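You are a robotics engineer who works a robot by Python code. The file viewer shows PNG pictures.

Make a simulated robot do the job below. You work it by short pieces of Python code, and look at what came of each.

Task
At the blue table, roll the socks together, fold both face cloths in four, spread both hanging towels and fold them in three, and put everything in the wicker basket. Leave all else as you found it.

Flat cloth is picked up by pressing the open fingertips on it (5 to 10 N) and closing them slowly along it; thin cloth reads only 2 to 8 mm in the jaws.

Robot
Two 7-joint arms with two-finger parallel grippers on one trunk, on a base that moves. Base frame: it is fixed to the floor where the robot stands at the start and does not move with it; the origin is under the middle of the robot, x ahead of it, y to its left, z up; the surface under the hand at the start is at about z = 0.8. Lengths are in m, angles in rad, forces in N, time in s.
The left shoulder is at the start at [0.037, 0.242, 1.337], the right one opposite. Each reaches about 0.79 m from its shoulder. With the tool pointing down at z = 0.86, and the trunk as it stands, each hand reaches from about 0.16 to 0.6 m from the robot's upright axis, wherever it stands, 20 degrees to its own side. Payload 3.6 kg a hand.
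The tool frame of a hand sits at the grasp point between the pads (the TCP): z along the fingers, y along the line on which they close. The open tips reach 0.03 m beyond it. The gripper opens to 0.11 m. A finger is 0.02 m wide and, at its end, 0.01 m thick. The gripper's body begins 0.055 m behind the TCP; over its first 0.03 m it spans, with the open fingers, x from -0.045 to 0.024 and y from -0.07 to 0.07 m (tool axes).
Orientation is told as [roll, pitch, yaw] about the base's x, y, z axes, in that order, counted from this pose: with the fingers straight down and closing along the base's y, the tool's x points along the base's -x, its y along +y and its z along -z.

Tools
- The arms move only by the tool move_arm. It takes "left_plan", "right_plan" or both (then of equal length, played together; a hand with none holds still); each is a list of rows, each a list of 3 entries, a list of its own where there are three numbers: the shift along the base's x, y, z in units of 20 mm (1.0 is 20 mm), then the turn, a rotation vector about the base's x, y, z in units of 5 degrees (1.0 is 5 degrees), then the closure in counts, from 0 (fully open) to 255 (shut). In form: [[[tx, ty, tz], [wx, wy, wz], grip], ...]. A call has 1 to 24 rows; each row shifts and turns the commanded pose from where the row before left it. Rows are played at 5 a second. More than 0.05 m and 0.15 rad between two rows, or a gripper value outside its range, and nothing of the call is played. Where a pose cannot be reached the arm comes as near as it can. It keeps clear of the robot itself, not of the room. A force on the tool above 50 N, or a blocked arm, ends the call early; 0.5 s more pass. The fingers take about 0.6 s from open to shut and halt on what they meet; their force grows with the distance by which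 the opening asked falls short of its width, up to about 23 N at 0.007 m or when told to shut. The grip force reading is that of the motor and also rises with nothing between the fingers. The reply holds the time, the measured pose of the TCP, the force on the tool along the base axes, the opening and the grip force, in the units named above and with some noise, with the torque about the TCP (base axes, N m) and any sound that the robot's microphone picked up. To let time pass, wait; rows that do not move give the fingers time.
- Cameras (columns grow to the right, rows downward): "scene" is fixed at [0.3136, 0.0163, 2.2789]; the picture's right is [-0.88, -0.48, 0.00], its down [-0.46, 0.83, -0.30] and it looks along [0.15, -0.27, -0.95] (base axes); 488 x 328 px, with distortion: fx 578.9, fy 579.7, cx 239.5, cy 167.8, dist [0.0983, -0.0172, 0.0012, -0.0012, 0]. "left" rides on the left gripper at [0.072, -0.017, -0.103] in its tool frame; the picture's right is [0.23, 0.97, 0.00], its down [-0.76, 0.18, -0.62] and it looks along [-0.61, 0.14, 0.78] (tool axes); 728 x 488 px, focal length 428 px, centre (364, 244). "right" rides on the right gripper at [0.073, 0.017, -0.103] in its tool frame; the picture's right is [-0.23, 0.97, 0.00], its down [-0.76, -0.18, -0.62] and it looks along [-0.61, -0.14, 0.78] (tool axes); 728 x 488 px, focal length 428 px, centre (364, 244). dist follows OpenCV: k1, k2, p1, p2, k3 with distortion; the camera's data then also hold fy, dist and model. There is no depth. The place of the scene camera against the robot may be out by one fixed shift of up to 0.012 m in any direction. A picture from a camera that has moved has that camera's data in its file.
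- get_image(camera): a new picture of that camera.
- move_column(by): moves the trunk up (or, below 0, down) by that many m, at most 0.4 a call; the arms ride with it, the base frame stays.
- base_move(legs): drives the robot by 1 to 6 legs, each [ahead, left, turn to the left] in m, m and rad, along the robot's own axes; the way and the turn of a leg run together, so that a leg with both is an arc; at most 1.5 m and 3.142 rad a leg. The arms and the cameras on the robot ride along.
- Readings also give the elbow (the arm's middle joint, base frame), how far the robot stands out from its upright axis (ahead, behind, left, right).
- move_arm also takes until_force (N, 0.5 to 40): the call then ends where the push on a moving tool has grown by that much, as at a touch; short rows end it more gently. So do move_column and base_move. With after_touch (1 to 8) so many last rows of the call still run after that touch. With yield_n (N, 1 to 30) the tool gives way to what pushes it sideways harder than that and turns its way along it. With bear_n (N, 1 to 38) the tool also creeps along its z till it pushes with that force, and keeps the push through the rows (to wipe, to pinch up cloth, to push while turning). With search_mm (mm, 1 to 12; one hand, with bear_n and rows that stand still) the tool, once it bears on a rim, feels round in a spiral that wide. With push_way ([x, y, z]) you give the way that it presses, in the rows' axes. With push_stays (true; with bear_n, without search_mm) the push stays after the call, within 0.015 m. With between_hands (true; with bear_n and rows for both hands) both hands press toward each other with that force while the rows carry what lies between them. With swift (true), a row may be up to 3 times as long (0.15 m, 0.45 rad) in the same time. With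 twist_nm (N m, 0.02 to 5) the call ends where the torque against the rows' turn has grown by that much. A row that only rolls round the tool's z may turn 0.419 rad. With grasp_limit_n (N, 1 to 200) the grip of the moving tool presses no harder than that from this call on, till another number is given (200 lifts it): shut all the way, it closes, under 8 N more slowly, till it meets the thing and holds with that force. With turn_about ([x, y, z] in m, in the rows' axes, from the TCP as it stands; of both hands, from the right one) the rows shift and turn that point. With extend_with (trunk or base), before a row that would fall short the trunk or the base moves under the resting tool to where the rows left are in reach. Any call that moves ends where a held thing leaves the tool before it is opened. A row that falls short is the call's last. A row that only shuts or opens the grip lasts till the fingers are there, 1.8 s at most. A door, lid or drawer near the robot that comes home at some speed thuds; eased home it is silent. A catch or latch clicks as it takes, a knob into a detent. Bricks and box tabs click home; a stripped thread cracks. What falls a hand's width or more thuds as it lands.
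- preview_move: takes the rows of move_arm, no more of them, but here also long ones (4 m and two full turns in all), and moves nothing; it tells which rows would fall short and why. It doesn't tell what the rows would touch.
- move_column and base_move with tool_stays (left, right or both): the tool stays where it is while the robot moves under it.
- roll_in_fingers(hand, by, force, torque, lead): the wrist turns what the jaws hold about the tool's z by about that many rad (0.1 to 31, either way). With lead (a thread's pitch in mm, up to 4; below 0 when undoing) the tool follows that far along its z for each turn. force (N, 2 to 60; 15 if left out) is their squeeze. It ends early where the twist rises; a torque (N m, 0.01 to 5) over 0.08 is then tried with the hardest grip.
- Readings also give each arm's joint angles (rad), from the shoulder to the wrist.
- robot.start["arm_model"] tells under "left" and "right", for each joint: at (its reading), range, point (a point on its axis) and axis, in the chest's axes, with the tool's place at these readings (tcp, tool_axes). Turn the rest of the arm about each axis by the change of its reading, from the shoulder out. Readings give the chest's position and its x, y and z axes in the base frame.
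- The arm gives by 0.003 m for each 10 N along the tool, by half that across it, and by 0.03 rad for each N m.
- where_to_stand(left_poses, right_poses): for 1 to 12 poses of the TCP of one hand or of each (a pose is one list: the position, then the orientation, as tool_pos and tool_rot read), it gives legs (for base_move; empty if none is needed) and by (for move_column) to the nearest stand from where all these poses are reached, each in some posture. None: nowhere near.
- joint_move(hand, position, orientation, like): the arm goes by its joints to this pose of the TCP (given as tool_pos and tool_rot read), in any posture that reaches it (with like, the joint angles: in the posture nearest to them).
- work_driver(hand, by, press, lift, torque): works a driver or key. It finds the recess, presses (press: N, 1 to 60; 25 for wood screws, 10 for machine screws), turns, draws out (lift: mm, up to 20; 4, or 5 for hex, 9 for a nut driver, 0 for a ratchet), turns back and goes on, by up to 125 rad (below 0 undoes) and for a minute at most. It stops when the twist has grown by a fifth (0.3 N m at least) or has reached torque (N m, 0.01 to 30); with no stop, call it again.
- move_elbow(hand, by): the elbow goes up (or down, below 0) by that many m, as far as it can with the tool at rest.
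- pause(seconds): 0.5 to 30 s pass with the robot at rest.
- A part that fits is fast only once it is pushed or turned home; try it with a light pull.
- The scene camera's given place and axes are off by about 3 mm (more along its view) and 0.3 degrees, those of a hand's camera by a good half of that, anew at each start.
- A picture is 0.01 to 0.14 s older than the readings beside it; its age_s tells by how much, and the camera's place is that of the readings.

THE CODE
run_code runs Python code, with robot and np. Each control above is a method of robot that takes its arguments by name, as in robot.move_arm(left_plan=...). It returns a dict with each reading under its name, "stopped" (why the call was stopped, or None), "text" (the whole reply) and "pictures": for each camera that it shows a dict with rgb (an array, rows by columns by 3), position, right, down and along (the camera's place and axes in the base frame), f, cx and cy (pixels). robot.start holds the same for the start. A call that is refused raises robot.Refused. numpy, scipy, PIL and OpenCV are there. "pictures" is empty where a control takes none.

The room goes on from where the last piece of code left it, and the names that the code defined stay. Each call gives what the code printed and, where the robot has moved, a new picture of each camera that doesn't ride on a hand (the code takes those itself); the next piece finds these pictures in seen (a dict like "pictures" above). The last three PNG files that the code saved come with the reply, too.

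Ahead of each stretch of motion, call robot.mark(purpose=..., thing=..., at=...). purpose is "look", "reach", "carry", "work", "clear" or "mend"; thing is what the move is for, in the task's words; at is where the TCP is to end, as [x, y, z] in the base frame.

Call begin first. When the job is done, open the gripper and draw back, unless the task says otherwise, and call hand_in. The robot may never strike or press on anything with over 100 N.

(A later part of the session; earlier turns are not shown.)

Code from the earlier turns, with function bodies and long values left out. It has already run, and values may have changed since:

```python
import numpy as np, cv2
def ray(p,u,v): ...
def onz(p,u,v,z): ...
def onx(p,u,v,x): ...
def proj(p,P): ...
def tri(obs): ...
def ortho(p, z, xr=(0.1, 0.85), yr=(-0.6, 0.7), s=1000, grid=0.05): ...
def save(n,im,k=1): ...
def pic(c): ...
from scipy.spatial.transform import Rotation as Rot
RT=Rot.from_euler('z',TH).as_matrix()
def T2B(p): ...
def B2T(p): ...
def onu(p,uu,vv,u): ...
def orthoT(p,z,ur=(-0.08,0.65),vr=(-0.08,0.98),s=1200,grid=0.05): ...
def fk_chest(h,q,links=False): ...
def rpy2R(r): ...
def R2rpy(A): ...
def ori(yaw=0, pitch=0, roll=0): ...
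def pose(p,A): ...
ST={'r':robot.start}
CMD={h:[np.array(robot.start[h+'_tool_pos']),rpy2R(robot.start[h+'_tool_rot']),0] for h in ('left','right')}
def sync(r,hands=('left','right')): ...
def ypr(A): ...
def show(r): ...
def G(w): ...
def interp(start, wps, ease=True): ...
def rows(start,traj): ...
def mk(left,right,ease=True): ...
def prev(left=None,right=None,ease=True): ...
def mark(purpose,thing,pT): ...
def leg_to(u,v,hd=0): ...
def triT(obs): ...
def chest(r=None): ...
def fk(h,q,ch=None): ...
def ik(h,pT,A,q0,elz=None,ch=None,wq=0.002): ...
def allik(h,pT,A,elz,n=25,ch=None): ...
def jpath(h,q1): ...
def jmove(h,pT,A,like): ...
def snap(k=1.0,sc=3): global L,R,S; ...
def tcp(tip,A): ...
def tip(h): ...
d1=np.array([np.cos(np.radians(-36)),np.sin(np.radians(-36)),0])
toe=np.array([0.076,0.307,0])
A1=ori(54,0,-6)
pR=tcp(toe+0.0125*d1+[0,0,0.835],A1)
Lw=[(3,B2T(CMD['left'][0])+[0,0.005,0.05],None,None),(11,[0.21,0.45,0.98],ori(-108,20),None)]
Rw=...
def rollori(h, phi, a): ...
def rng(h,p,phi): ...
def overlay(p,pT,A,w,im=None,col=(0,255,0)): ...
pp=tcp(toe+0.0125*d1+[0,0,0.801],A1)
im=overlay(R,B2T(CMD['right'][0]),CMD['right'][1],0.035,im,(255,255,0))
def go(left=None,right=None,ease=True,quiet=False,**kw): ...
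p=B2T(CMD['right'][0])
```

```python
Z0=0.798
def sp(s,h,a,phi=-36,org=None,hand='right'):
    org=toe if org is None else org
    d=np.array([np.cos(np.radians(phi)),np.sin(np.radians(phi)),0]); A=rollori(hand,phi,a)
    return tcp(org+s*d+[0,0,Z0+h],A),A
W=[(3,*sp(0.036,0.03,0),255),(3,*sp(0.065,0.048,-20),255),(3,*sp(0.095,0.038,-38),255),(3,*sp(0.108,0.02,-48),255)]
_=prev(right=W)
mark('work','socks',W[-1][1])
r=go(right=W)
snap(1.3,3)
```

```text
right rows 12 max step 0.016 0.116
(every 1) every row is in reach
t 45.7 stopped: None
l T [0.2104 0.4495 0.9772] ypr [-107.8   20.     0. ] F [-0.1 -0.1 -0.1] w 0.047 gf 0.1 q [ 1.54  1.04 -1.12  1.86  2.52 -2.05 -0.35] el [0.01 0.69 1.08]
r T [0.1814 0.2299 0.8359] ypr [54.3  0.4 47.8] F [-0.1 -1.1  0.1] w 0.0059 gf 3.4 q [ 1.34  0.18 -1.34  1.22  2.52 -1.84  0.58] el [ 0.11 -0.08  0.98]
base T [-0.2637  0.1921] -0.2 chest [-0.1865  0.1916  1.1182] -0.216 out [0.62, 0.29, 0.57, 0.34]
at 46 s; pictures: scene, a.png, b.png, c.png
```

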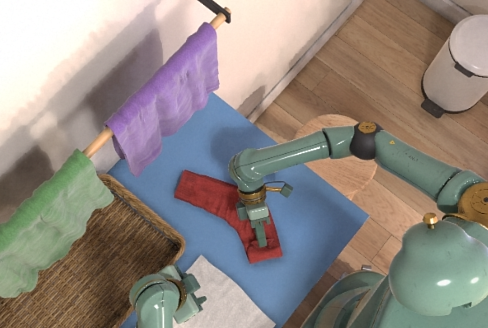

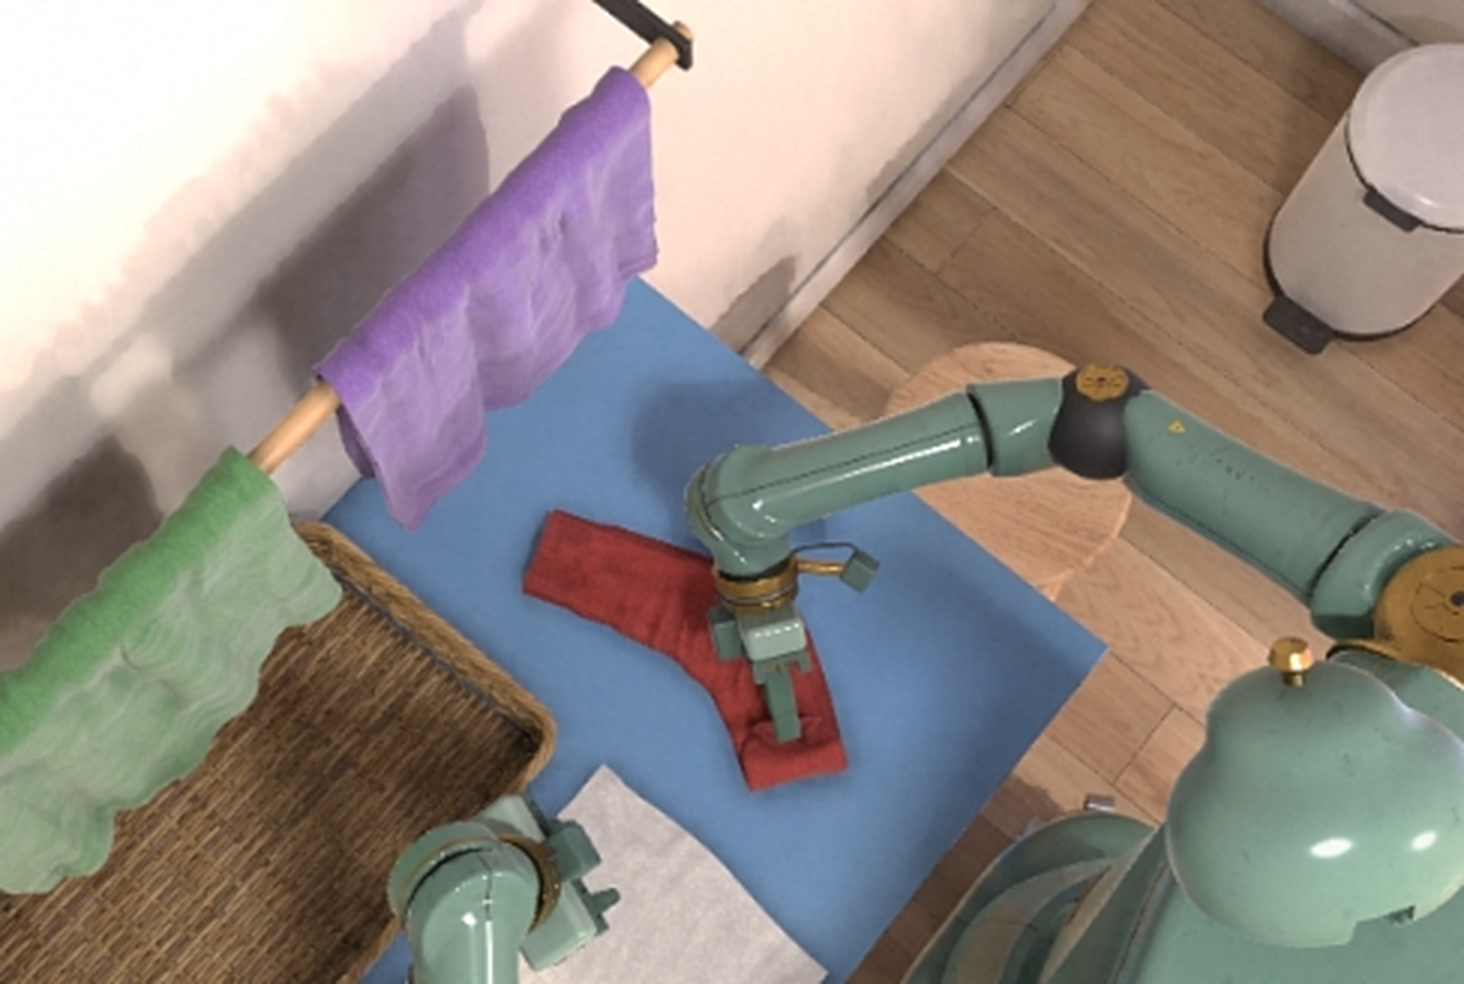

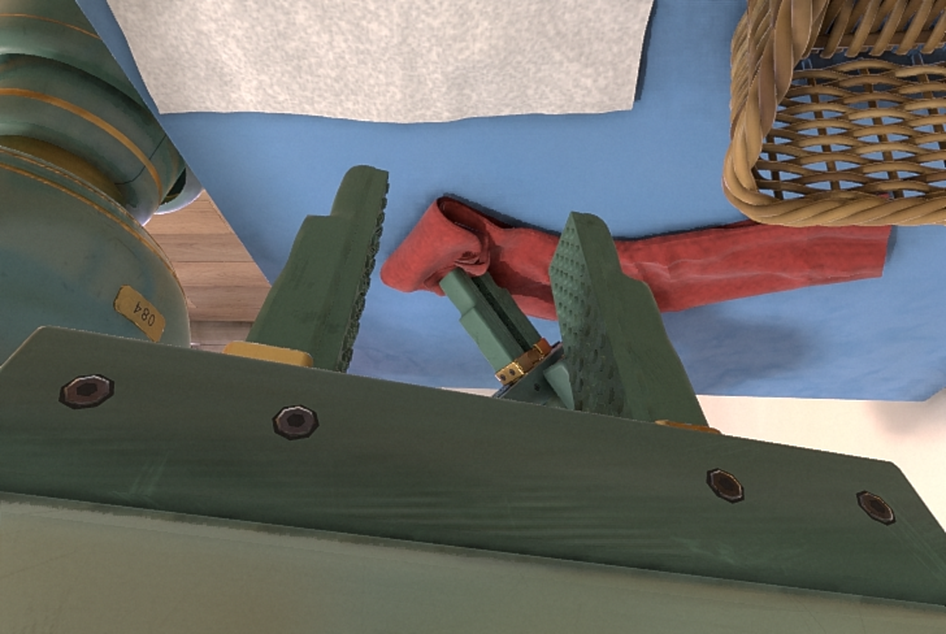

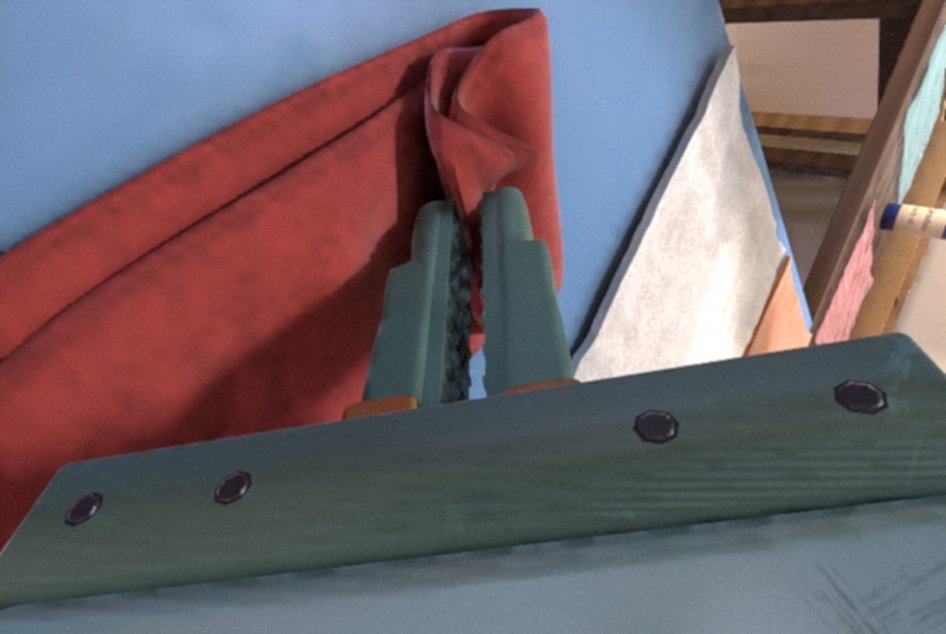

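```python
W=[(3,*sp(0.102,0.026,-48),G(0.026)),(3,*sp(0.125,0.05,-44),G(0.03)),(7,*sp(0.095,0.075,5),G(0.05))]
mark('work','socks',W[-1][1])
r=go(right=W)
def snap2(zoom=None):
    global S,L,R
    S,L,R=pic('scene'),pic('left'),pic('right')
    save('a',orthoT(S,0.805,(0.0,0.5),(0.0,0.45),2000))
    save('b',L['rgb'][::-1,::-1][150:450,130:600].copy(),2.5); save('c',R['rgb'][::-1,::-1][130:].copy(),1.6)
snap2()
```

```text
t 49.1 stopped: None
l T [0.2104 0.4496 0.9771] ypr [-107.8   20.     0. ] F [ 0.  -0.1  0.1] w 0.047 gf 0.1 q [ 1.54  1.04 -1.12  1.86  2.51 -2.05 -0.35] el [0.01 0.69 1.08]
r T [0.1518 0.253  0.9028] ypr [53.9 -0.  -5.5] F [-0.2  0.1  0.2] w 0.0498 gf 0.1 q [ 1.8   0.01 -1.66  1.71  2.11 -1.88  1.36] el [ 0.14 -0.02  1.12]
base T [-0.2637  0.1921] -0.2 chest [-0.1867  0.1917  1.1185] -0.216 out [0.55, 0.29, 0.57, 0.3]
at 49 s; pictures: scene, a.png, b.png, c.png
```

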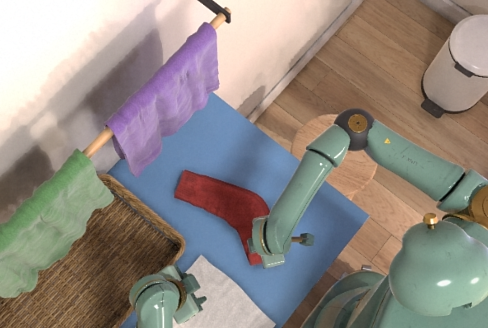

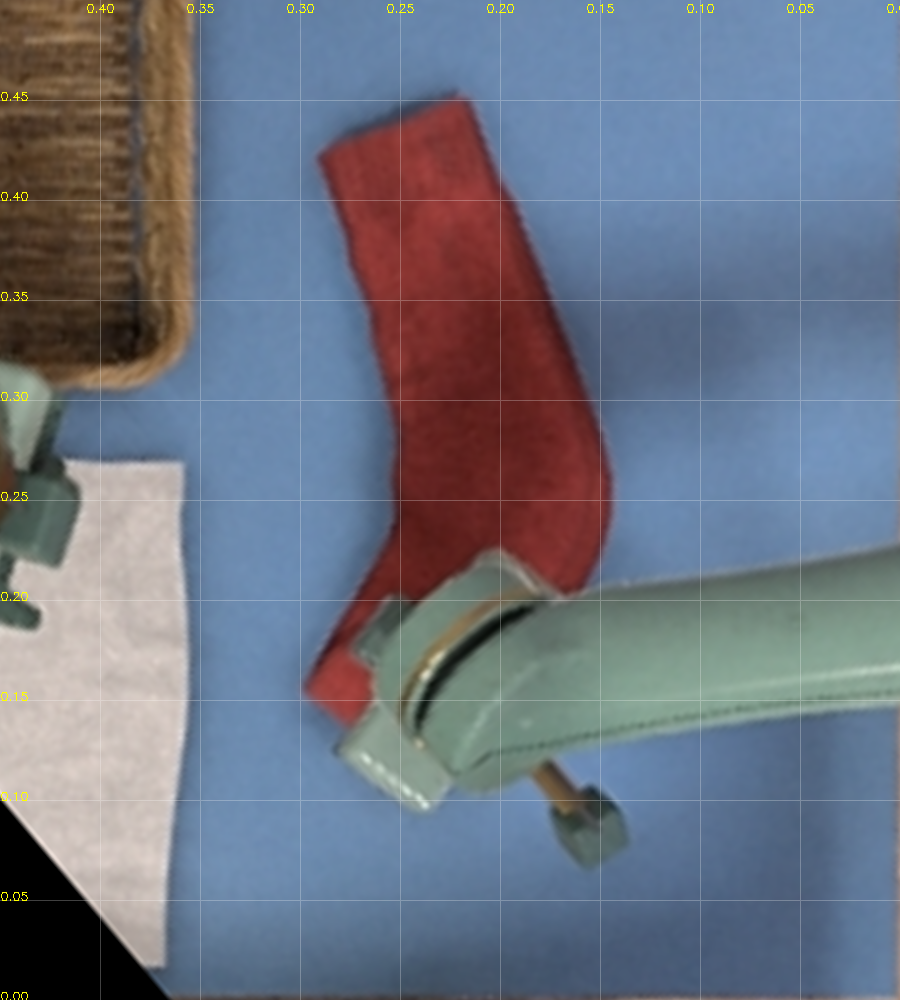

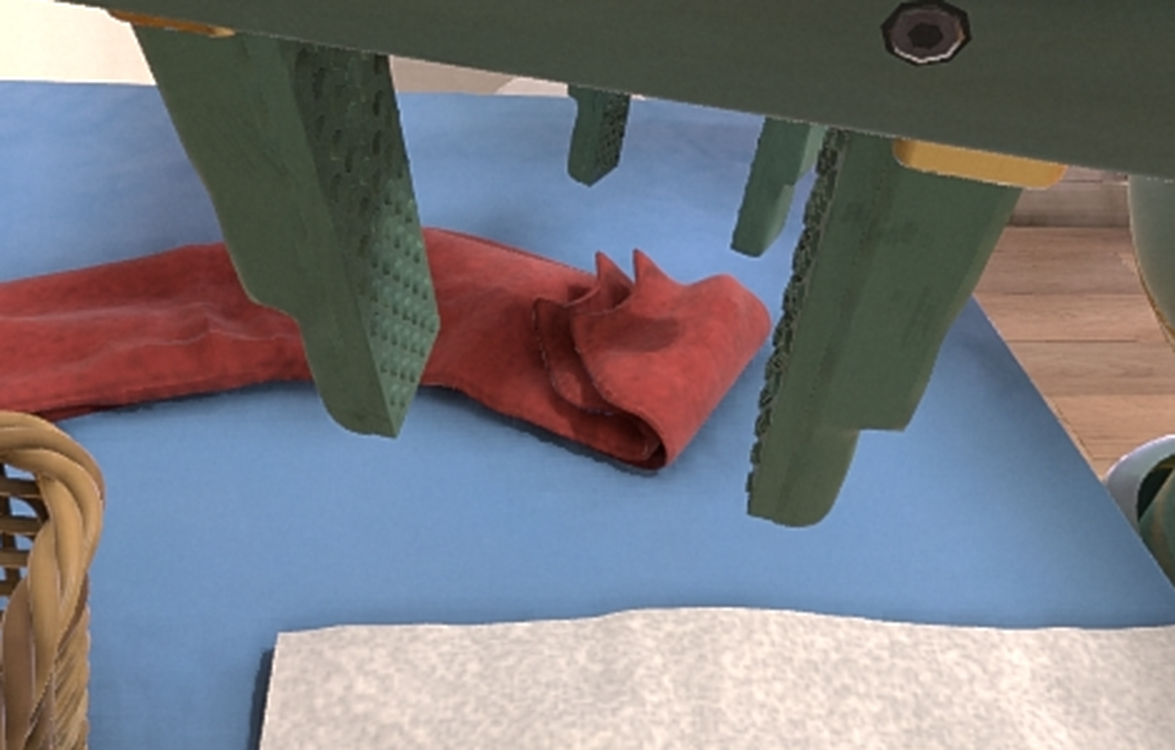

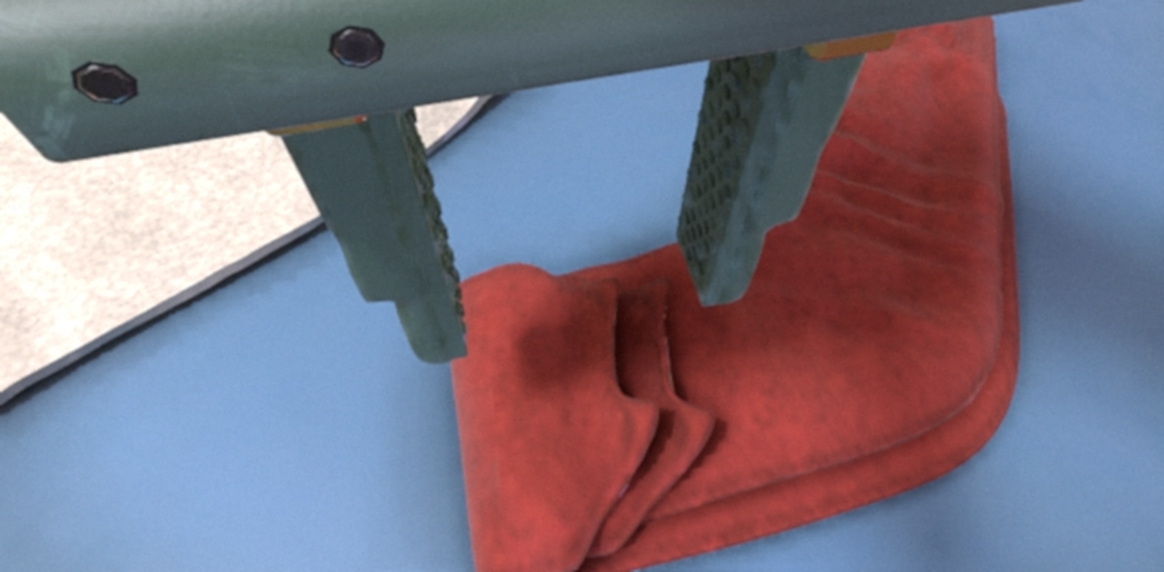

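```python
def orthoD(p,z,org,phi,sr=(-0.02,0.25),tr=(-0.09,0.09),s=3500,grid=0.02):
    Rm=RT@Rot.from_euler('z',phi,degrees=True).as_matrix()
    q=dict(p); q['position']=(np.array(p['position'])-T2B([org[0],org[1],0]))@Rm
    for k in ('right','down','along'): q[k]=np.array(p[k])@Rm
    return ortho(q,z,sr,tr,s,grid)
save('a',np.hstack([orthoD(R,Z0+0.012,toe,-36),orthoD(L,Z0+0.012,toe,-36)]))
def st(P,org=None,phi=-36):
    org=toe if org is None else org
    c,s_=np.cos(np.radians(phi)),np.sin(np.radians(phi)); q=P-org
    return np.array([c*q[0]+s_*q[1],-s_*q[0]+c*q[1],q[2]-Z0])
def Lp(x,y): return (L,727-(130+x/2.5),487-(150+y/2.5))
def Rp(x,y): return (R,727-x/1.6,487-(130+y/1.6))
for a,b in (((638,250),(659,408)),((599,252),(716,418)),((571,315),(615,283)),((537,298),(667,280))):
    P,e=triT([Lp(*a),Rp(*b)]); print(st(P),e)
```

```text
[ 0.1139 -0.016   0.0394] [0.0007 0.0007]
[ 0.1308 -0.0184  0.0304] [0.0006 0.0006]
[0.1158 0.0254 0.0325] [0.0007 0.0007]
[0.1313 0.0237 0.0323] [0.0003 0.0003]
at 49 s; pictures: a.png
```

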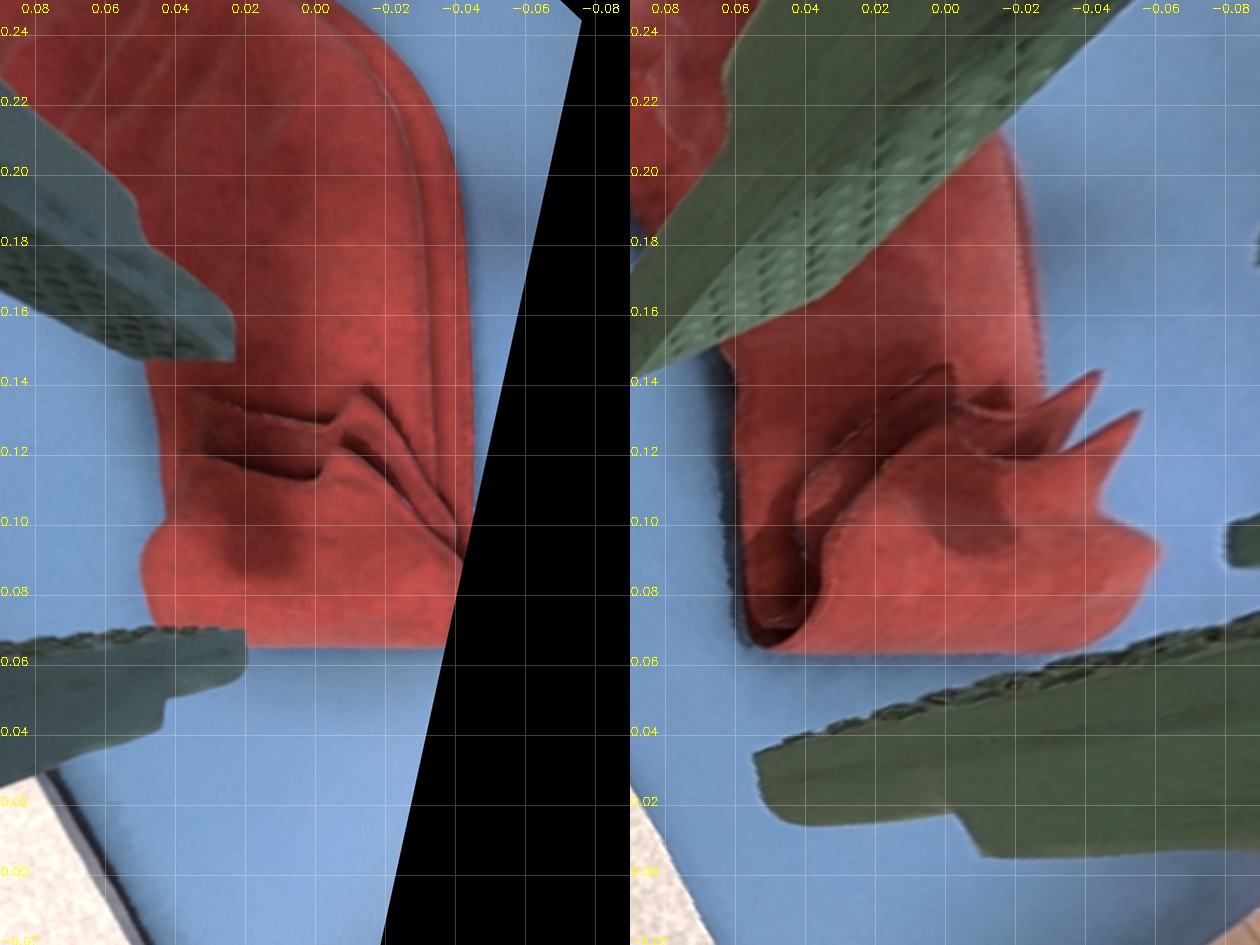

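```python
def spE(Es,Eh,w,a,phi=-36,org=None):
    # pose from the inner tip edge of the rear finger
    n=np.array([np.cos(np.radians(a)),np.sin(np.radians(a))]); c=np.array([Es,Eh])+n*w/2
    return (*sp(c[0],c[1],a,phi,org),G(w))
org1=toe+0.004*np.array([-d1[1],d1[0],0])
W=[(4,*spE(0.05,0.035,0.045,28,org=org1)),(3,*spE(0.056,0.008,0.042,34,org=org1)),(2,*spE(0.068,0.0065,0.038,34,org=org1)),(5,*spE(0.076,0.0065,0.008,34,org=org1)[:2],G(0.008)),(3,None,None,255)]
_=prev(right=W)
mark('work','socks',W[-2][1])
r=go(right=W)
snap2()
```

```text
right rows 17 max step 0.017 0.1
(every 1) every row is in reach
t 53.3 stopped: None
l T [0.2103 0.4497 0.9772] ypr [-107.8   20.     0. ] F [-0.2  0.1 -0.1] w 0.047 gf 0.1 q [ 1.54  1.04 -1.12  1.86  2.52 -2.05 -0.35] el [0.01 0.69 1.08]
r T [0.1298 0.2736 0.8328] ypr [ 54.1   0.1 -34.5] F [ 0.5 -0.5  3.6] w 0.0062 gf 23.2 q [ 1.78 -0.35 -1.97  1.61  1.96 -2.09  1.78] el [0.12 0.08 1.1 ]
base T [-0.2637  0.1921] -0.2 chest [-0.1867  0.1917  1.1181] -0.216 out [0.55, 0.29, 0.57, 0.31]
at 53 s; pictures: scene, a.png, b.png, c.png
```

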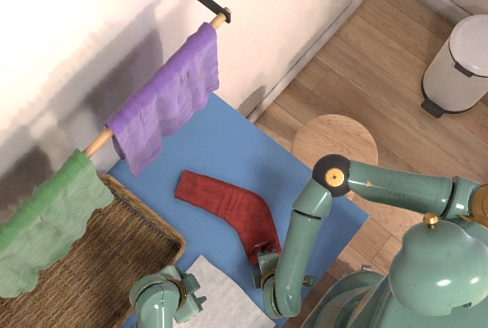

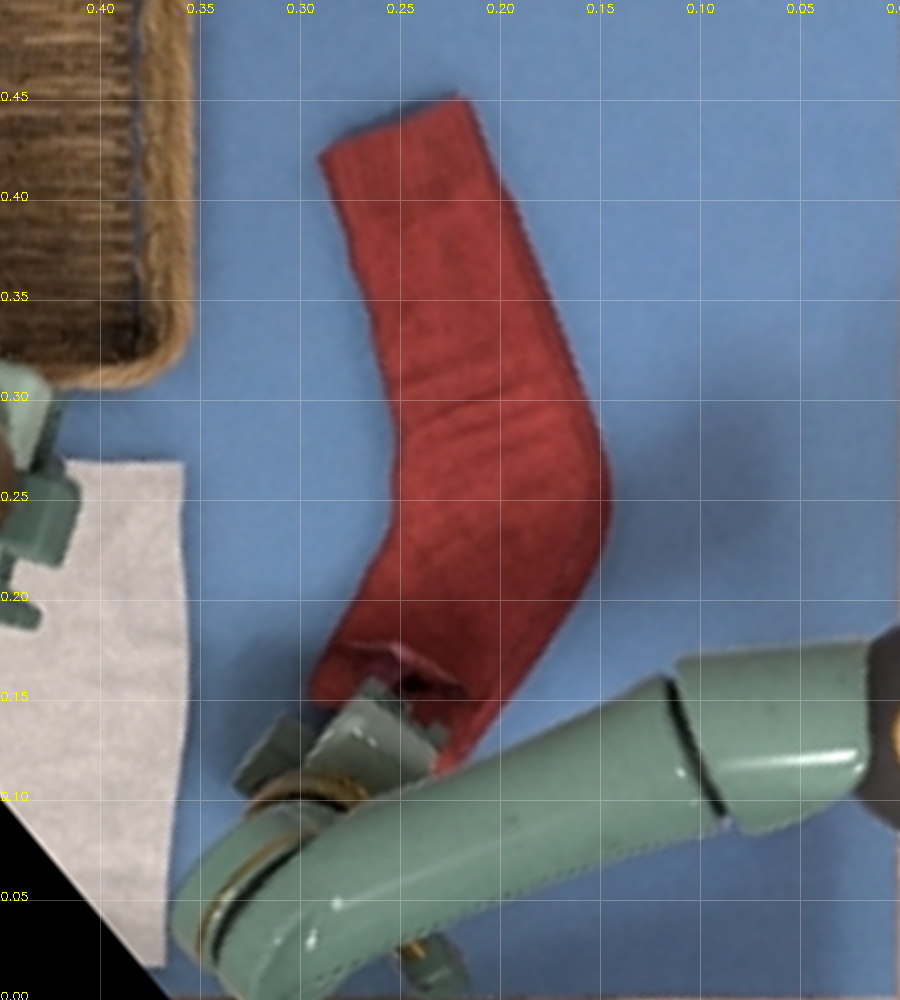

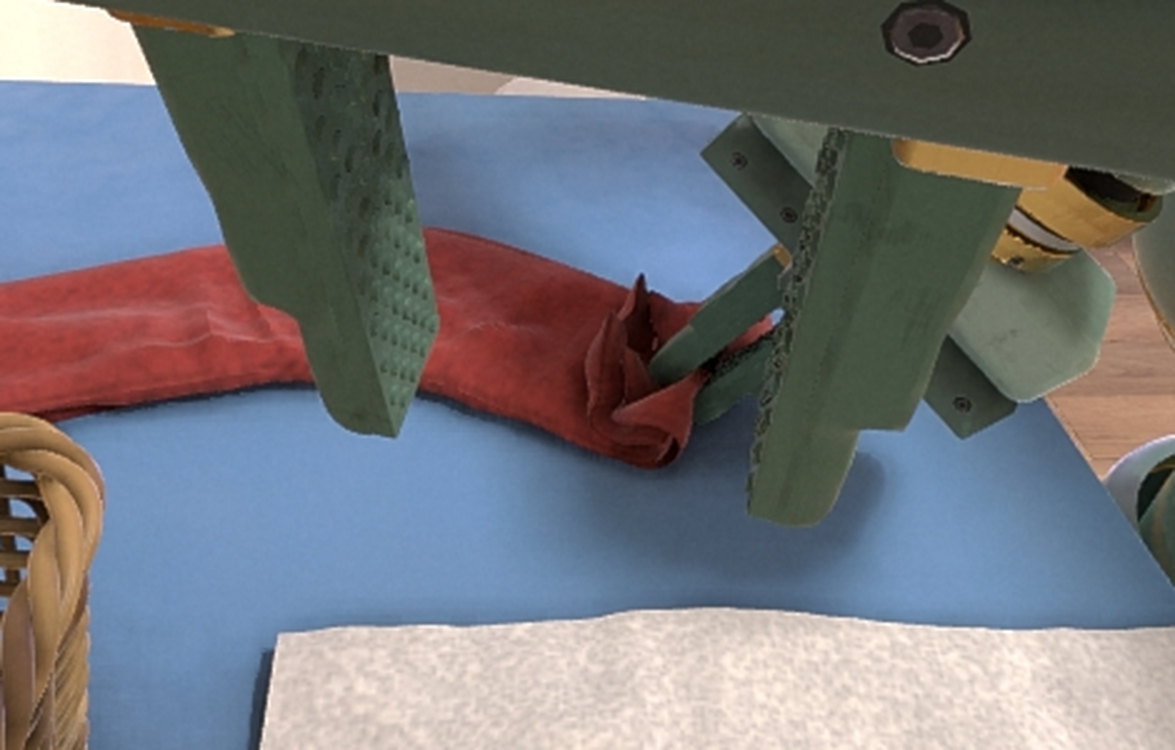

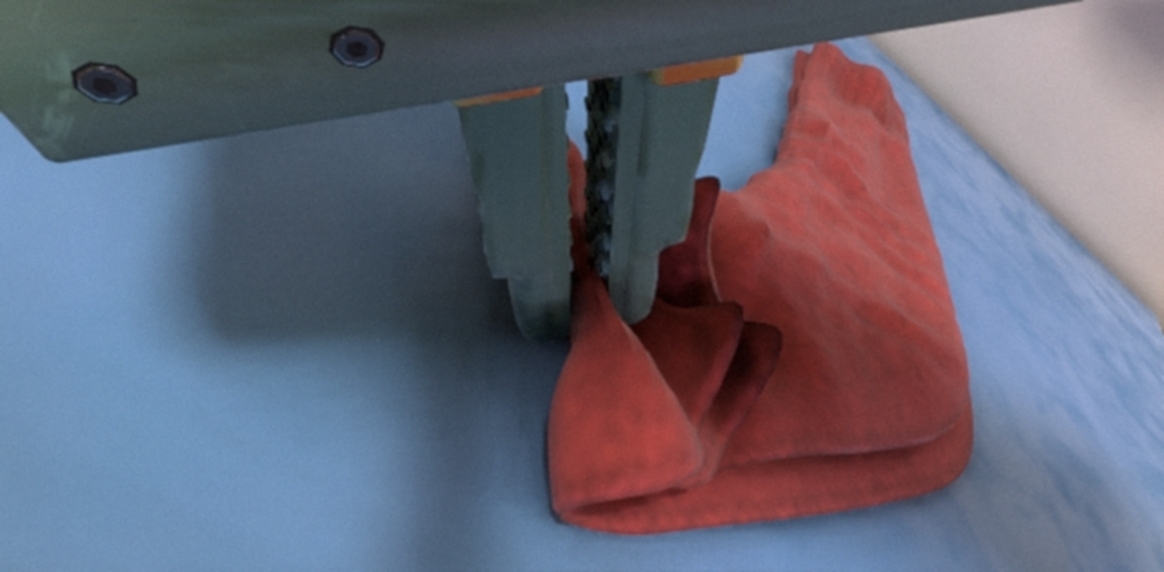

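```python
W=[(3,*sp(0.084,0.036,20,org=org1),255),(5,*sp(0.112,0.058,-15,org=org1),255)]
r=go(right=W)
snap2()
```

```text
t 55.4 stopped: None
l T [0.2105 0.4494 0.9771] ypr [-107.8   20.     0. ] F [-0.1  0.1 -0.1] w 0.047 gf 0.0 q [ 1.54  1.04 -1.12  1.86  2.52 -2.05 -0.35] el [0.01 0.69 1.08]
r T [0.1763 0.2394 0.8851] ypr [54.2  0.2 14.9] F [-0.2 -0.5 -0.1] w 0.0059 gf 23.1 q [ 1.56  0.14 -1.44  1.57  2.18 -1.88  1.06] el [ 0.14 -0.07  1.05]
base T [-0.2637  0.1921] -0.2 chest [-0.1867  0.1912  1.1182] -0.216 out [0.55, 0.29, 0.57, 0.32]
at 56 s; pictures: scene, a.png, b.png, c.png
```

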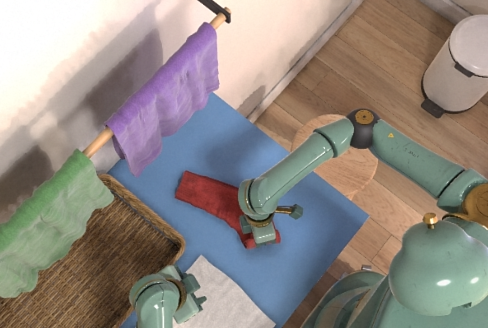

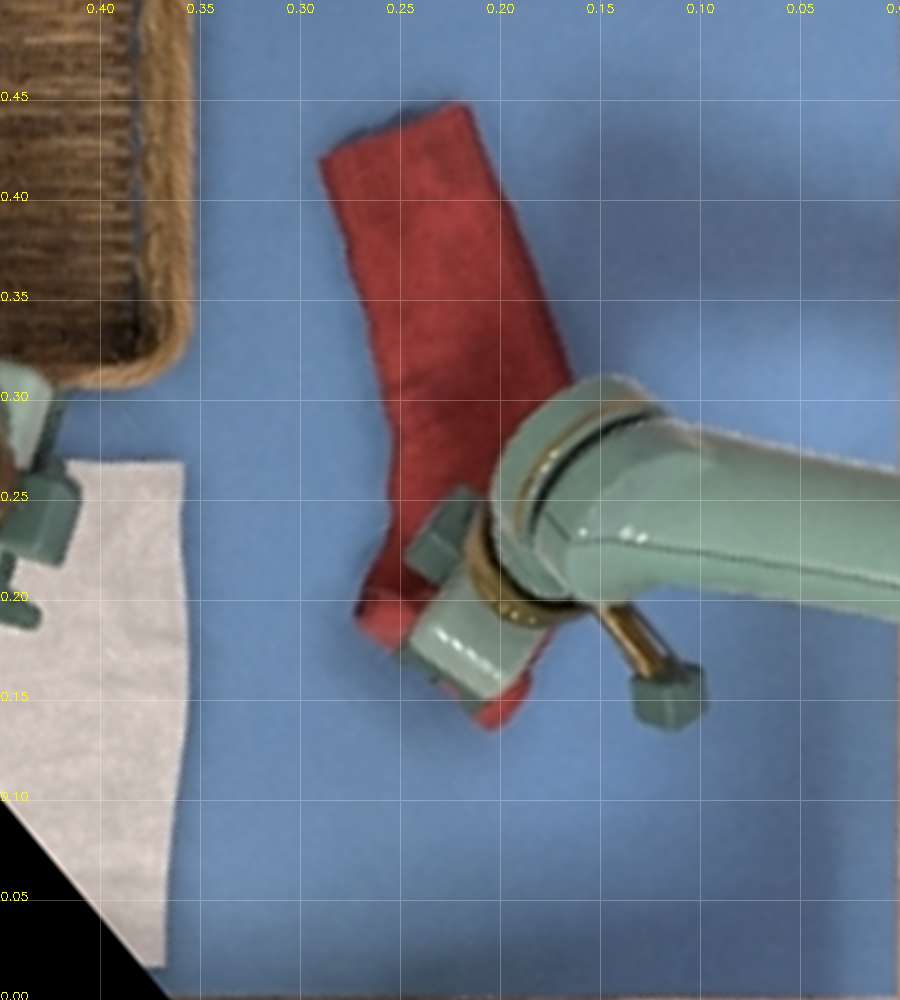

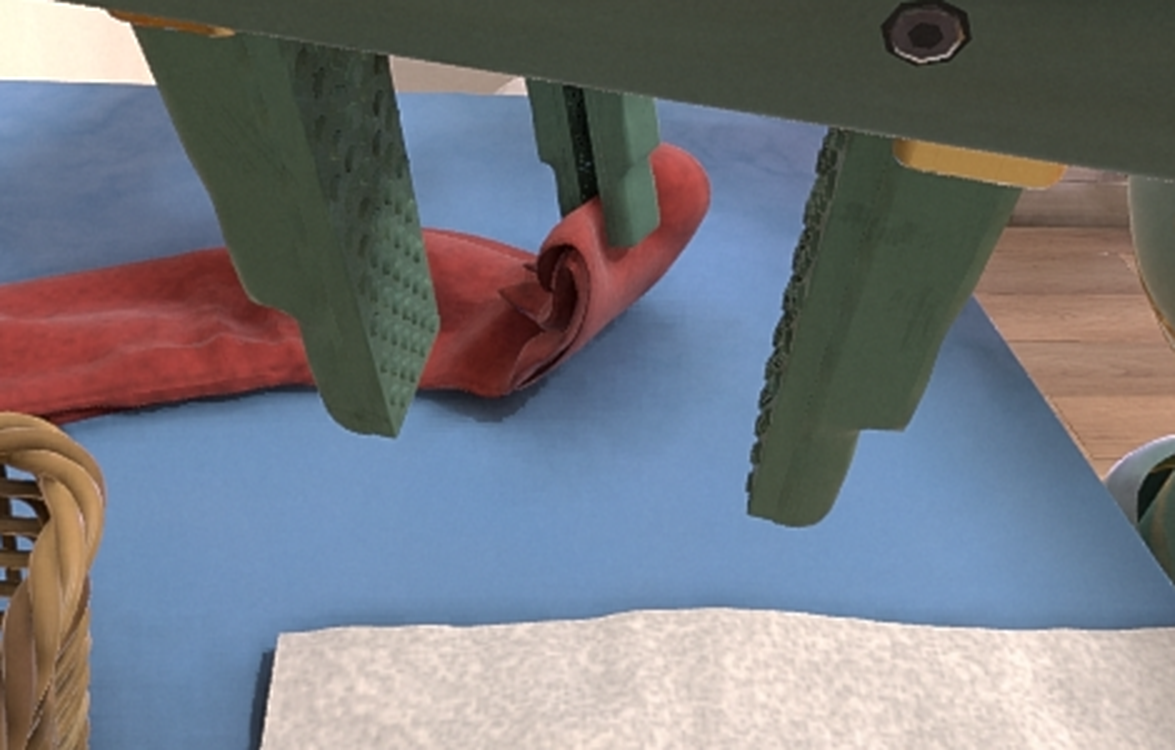

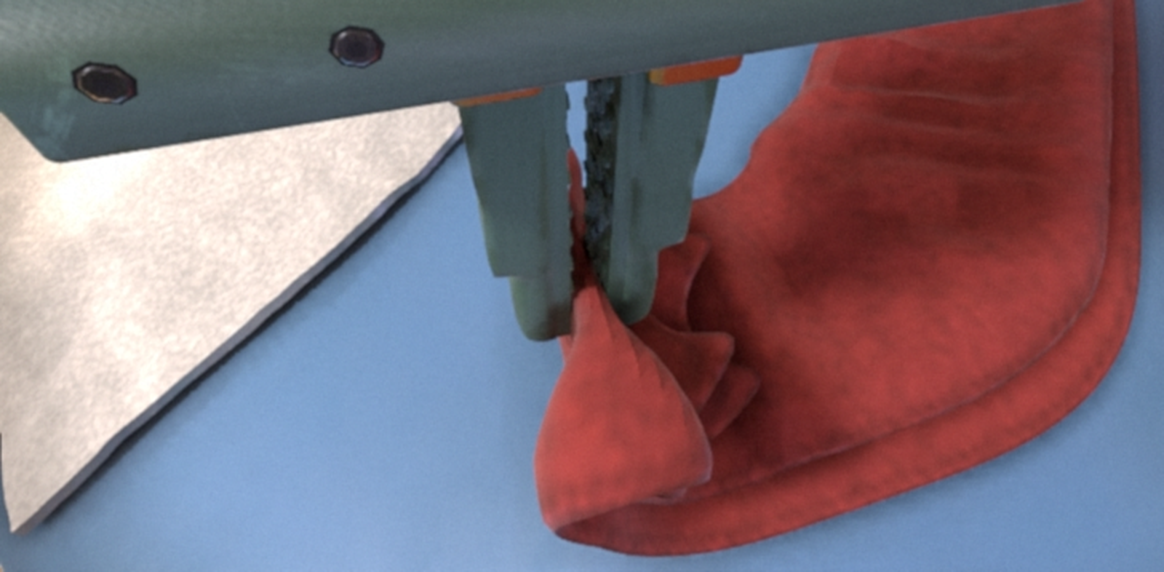

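```python
W=[(5,*sp(0.128,0.05,-50,org=org1),255),(3,*sp(0.15,0.032,-52,org=org1),255),(2,*sp(0.165,0.024,-52,org=org1),255)]
_=prev(right=W)
mark('work','socks',W[-1][1])
r=go(right=W)
snap2()
```

```text
right rows 10 max step 0.011 0.122
(every 1) every row is in reach
t 57.9 stopped: None
l T [0.2104 0.4497 0.9772] ypr [-107.8   20.     0. ] F [-0.   0.1  0. ] w 0.047 gf 0.0 q [ 1.54  1.04 -1.12  1.86  2.52 -2.05 -0.35] el [0.01 0.69 1.08]
r T [0.2322 0.1993 0.8399] ypr [54.2  0.1 51.7] F [-0.2 -0.7  0.2] w 0.0059 gf 23.1 q [ 1.36  0.11 -1.26  0.88  2.68 -2.1   0.51] el [ 0.12 -0.06  0.99]
base T [-0.2637  0.1921] -0.2 chest [-0.1869  0.1914  1.1183] -0.216 out [0.67, 0.29, 0.57, 0.32]
at 58 s; pictures: scene, a.png, b.png, c.png
```

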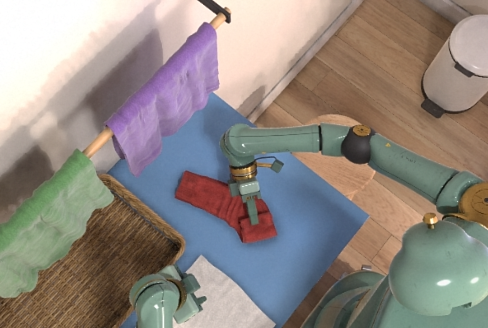

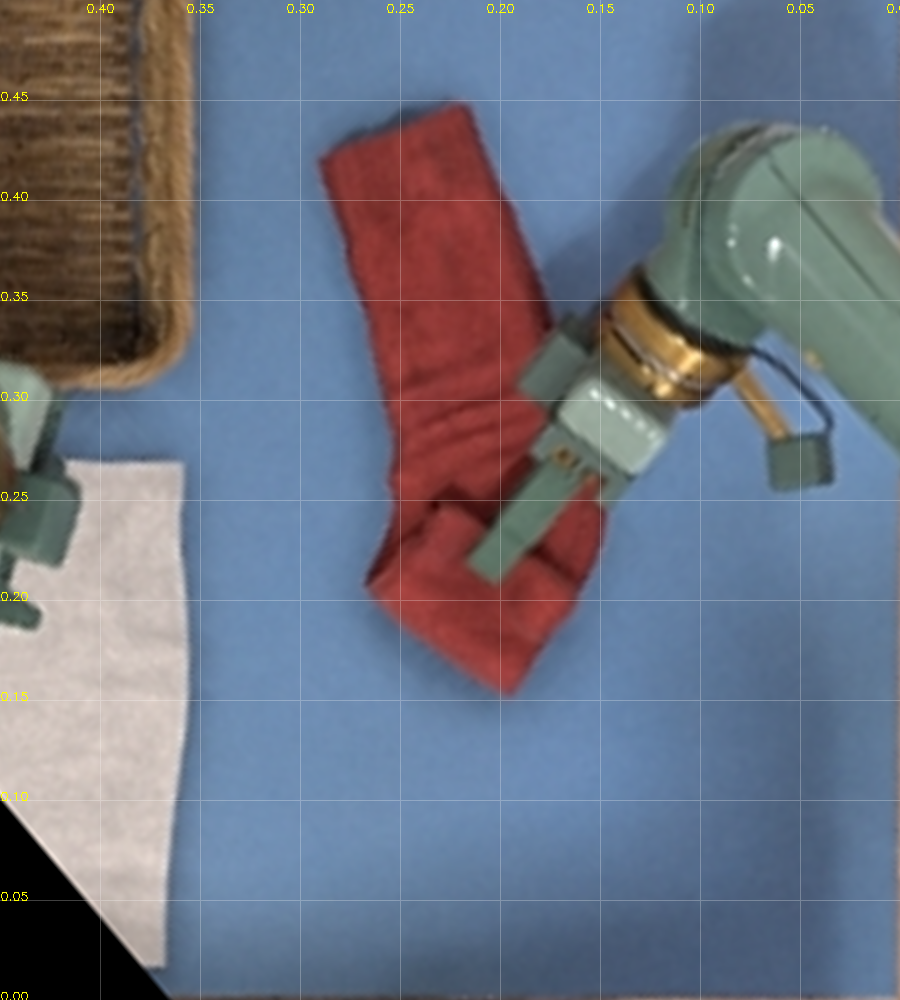

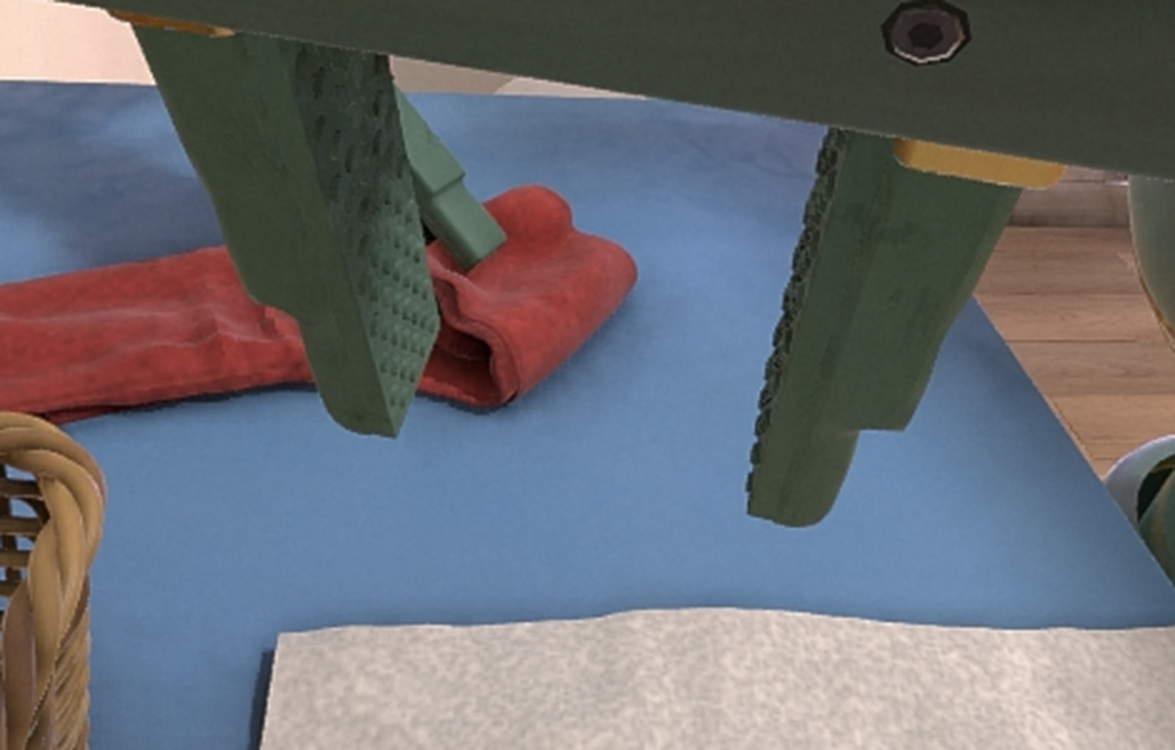

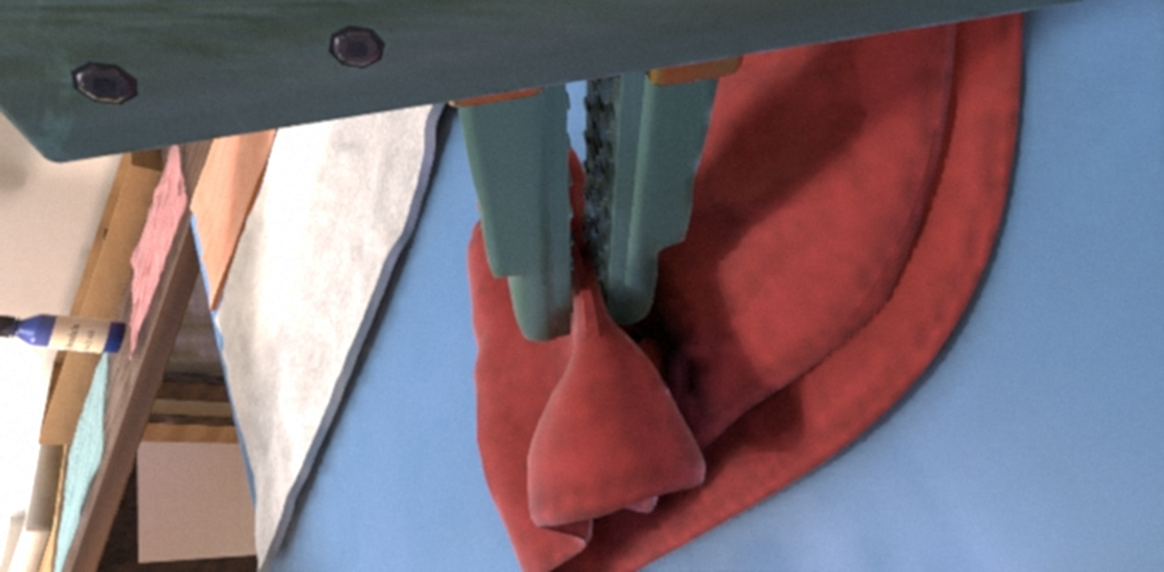

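```python
pb=org1+0.155*d1
W=[(3,*sp(0.159,0.031,-52,org=org1),G(0.026)),(3,*sp(0.182,0.054,-46,org=org1),G(0.03)),(8,*sp(0.0,0.08,5,-20,pb),G(0.06))]
mark('work','socks',W[-1][1])
r=go(right=W)
snap2()
save('a',np.hstack([orthoD(R,Z0+0.014,toe,-36,(0.08,0.32)),orthoD(L,Z0+0.014,toe,-36,(0.08,0.32))]))
```

```text
t 61.5 stopped: None
l T [0.2105 0.4497 0.9771] ypr [-107.8   20.     0. ] F [ 0.  -0.1  0. ] w 0.047 gf 0.0 q [ 1.54  1.04 -1.12  1.86  2.52 -2.05 -0.35] el [0.01 0.69 1.08]
r T [0.2027 0.2198 0.9078] ypr [70.1  0.1 -5.4] F [-0.2 -0.4  0.4] w 0.0599 gf 0.2 q [ 1.69  0.12 -1.51  1.66  2.06 -2.03  0.97] el [ 0.14 -0.06  1.08]
base T [-0.2637  0.1921] -0.2 chest [-0.1868  0.1915  1.1183] -0.216 out [0.55, 0.29, 0.57, 0.31]
at 61 s; pictures: scene, b.png, c.png, a.png
```

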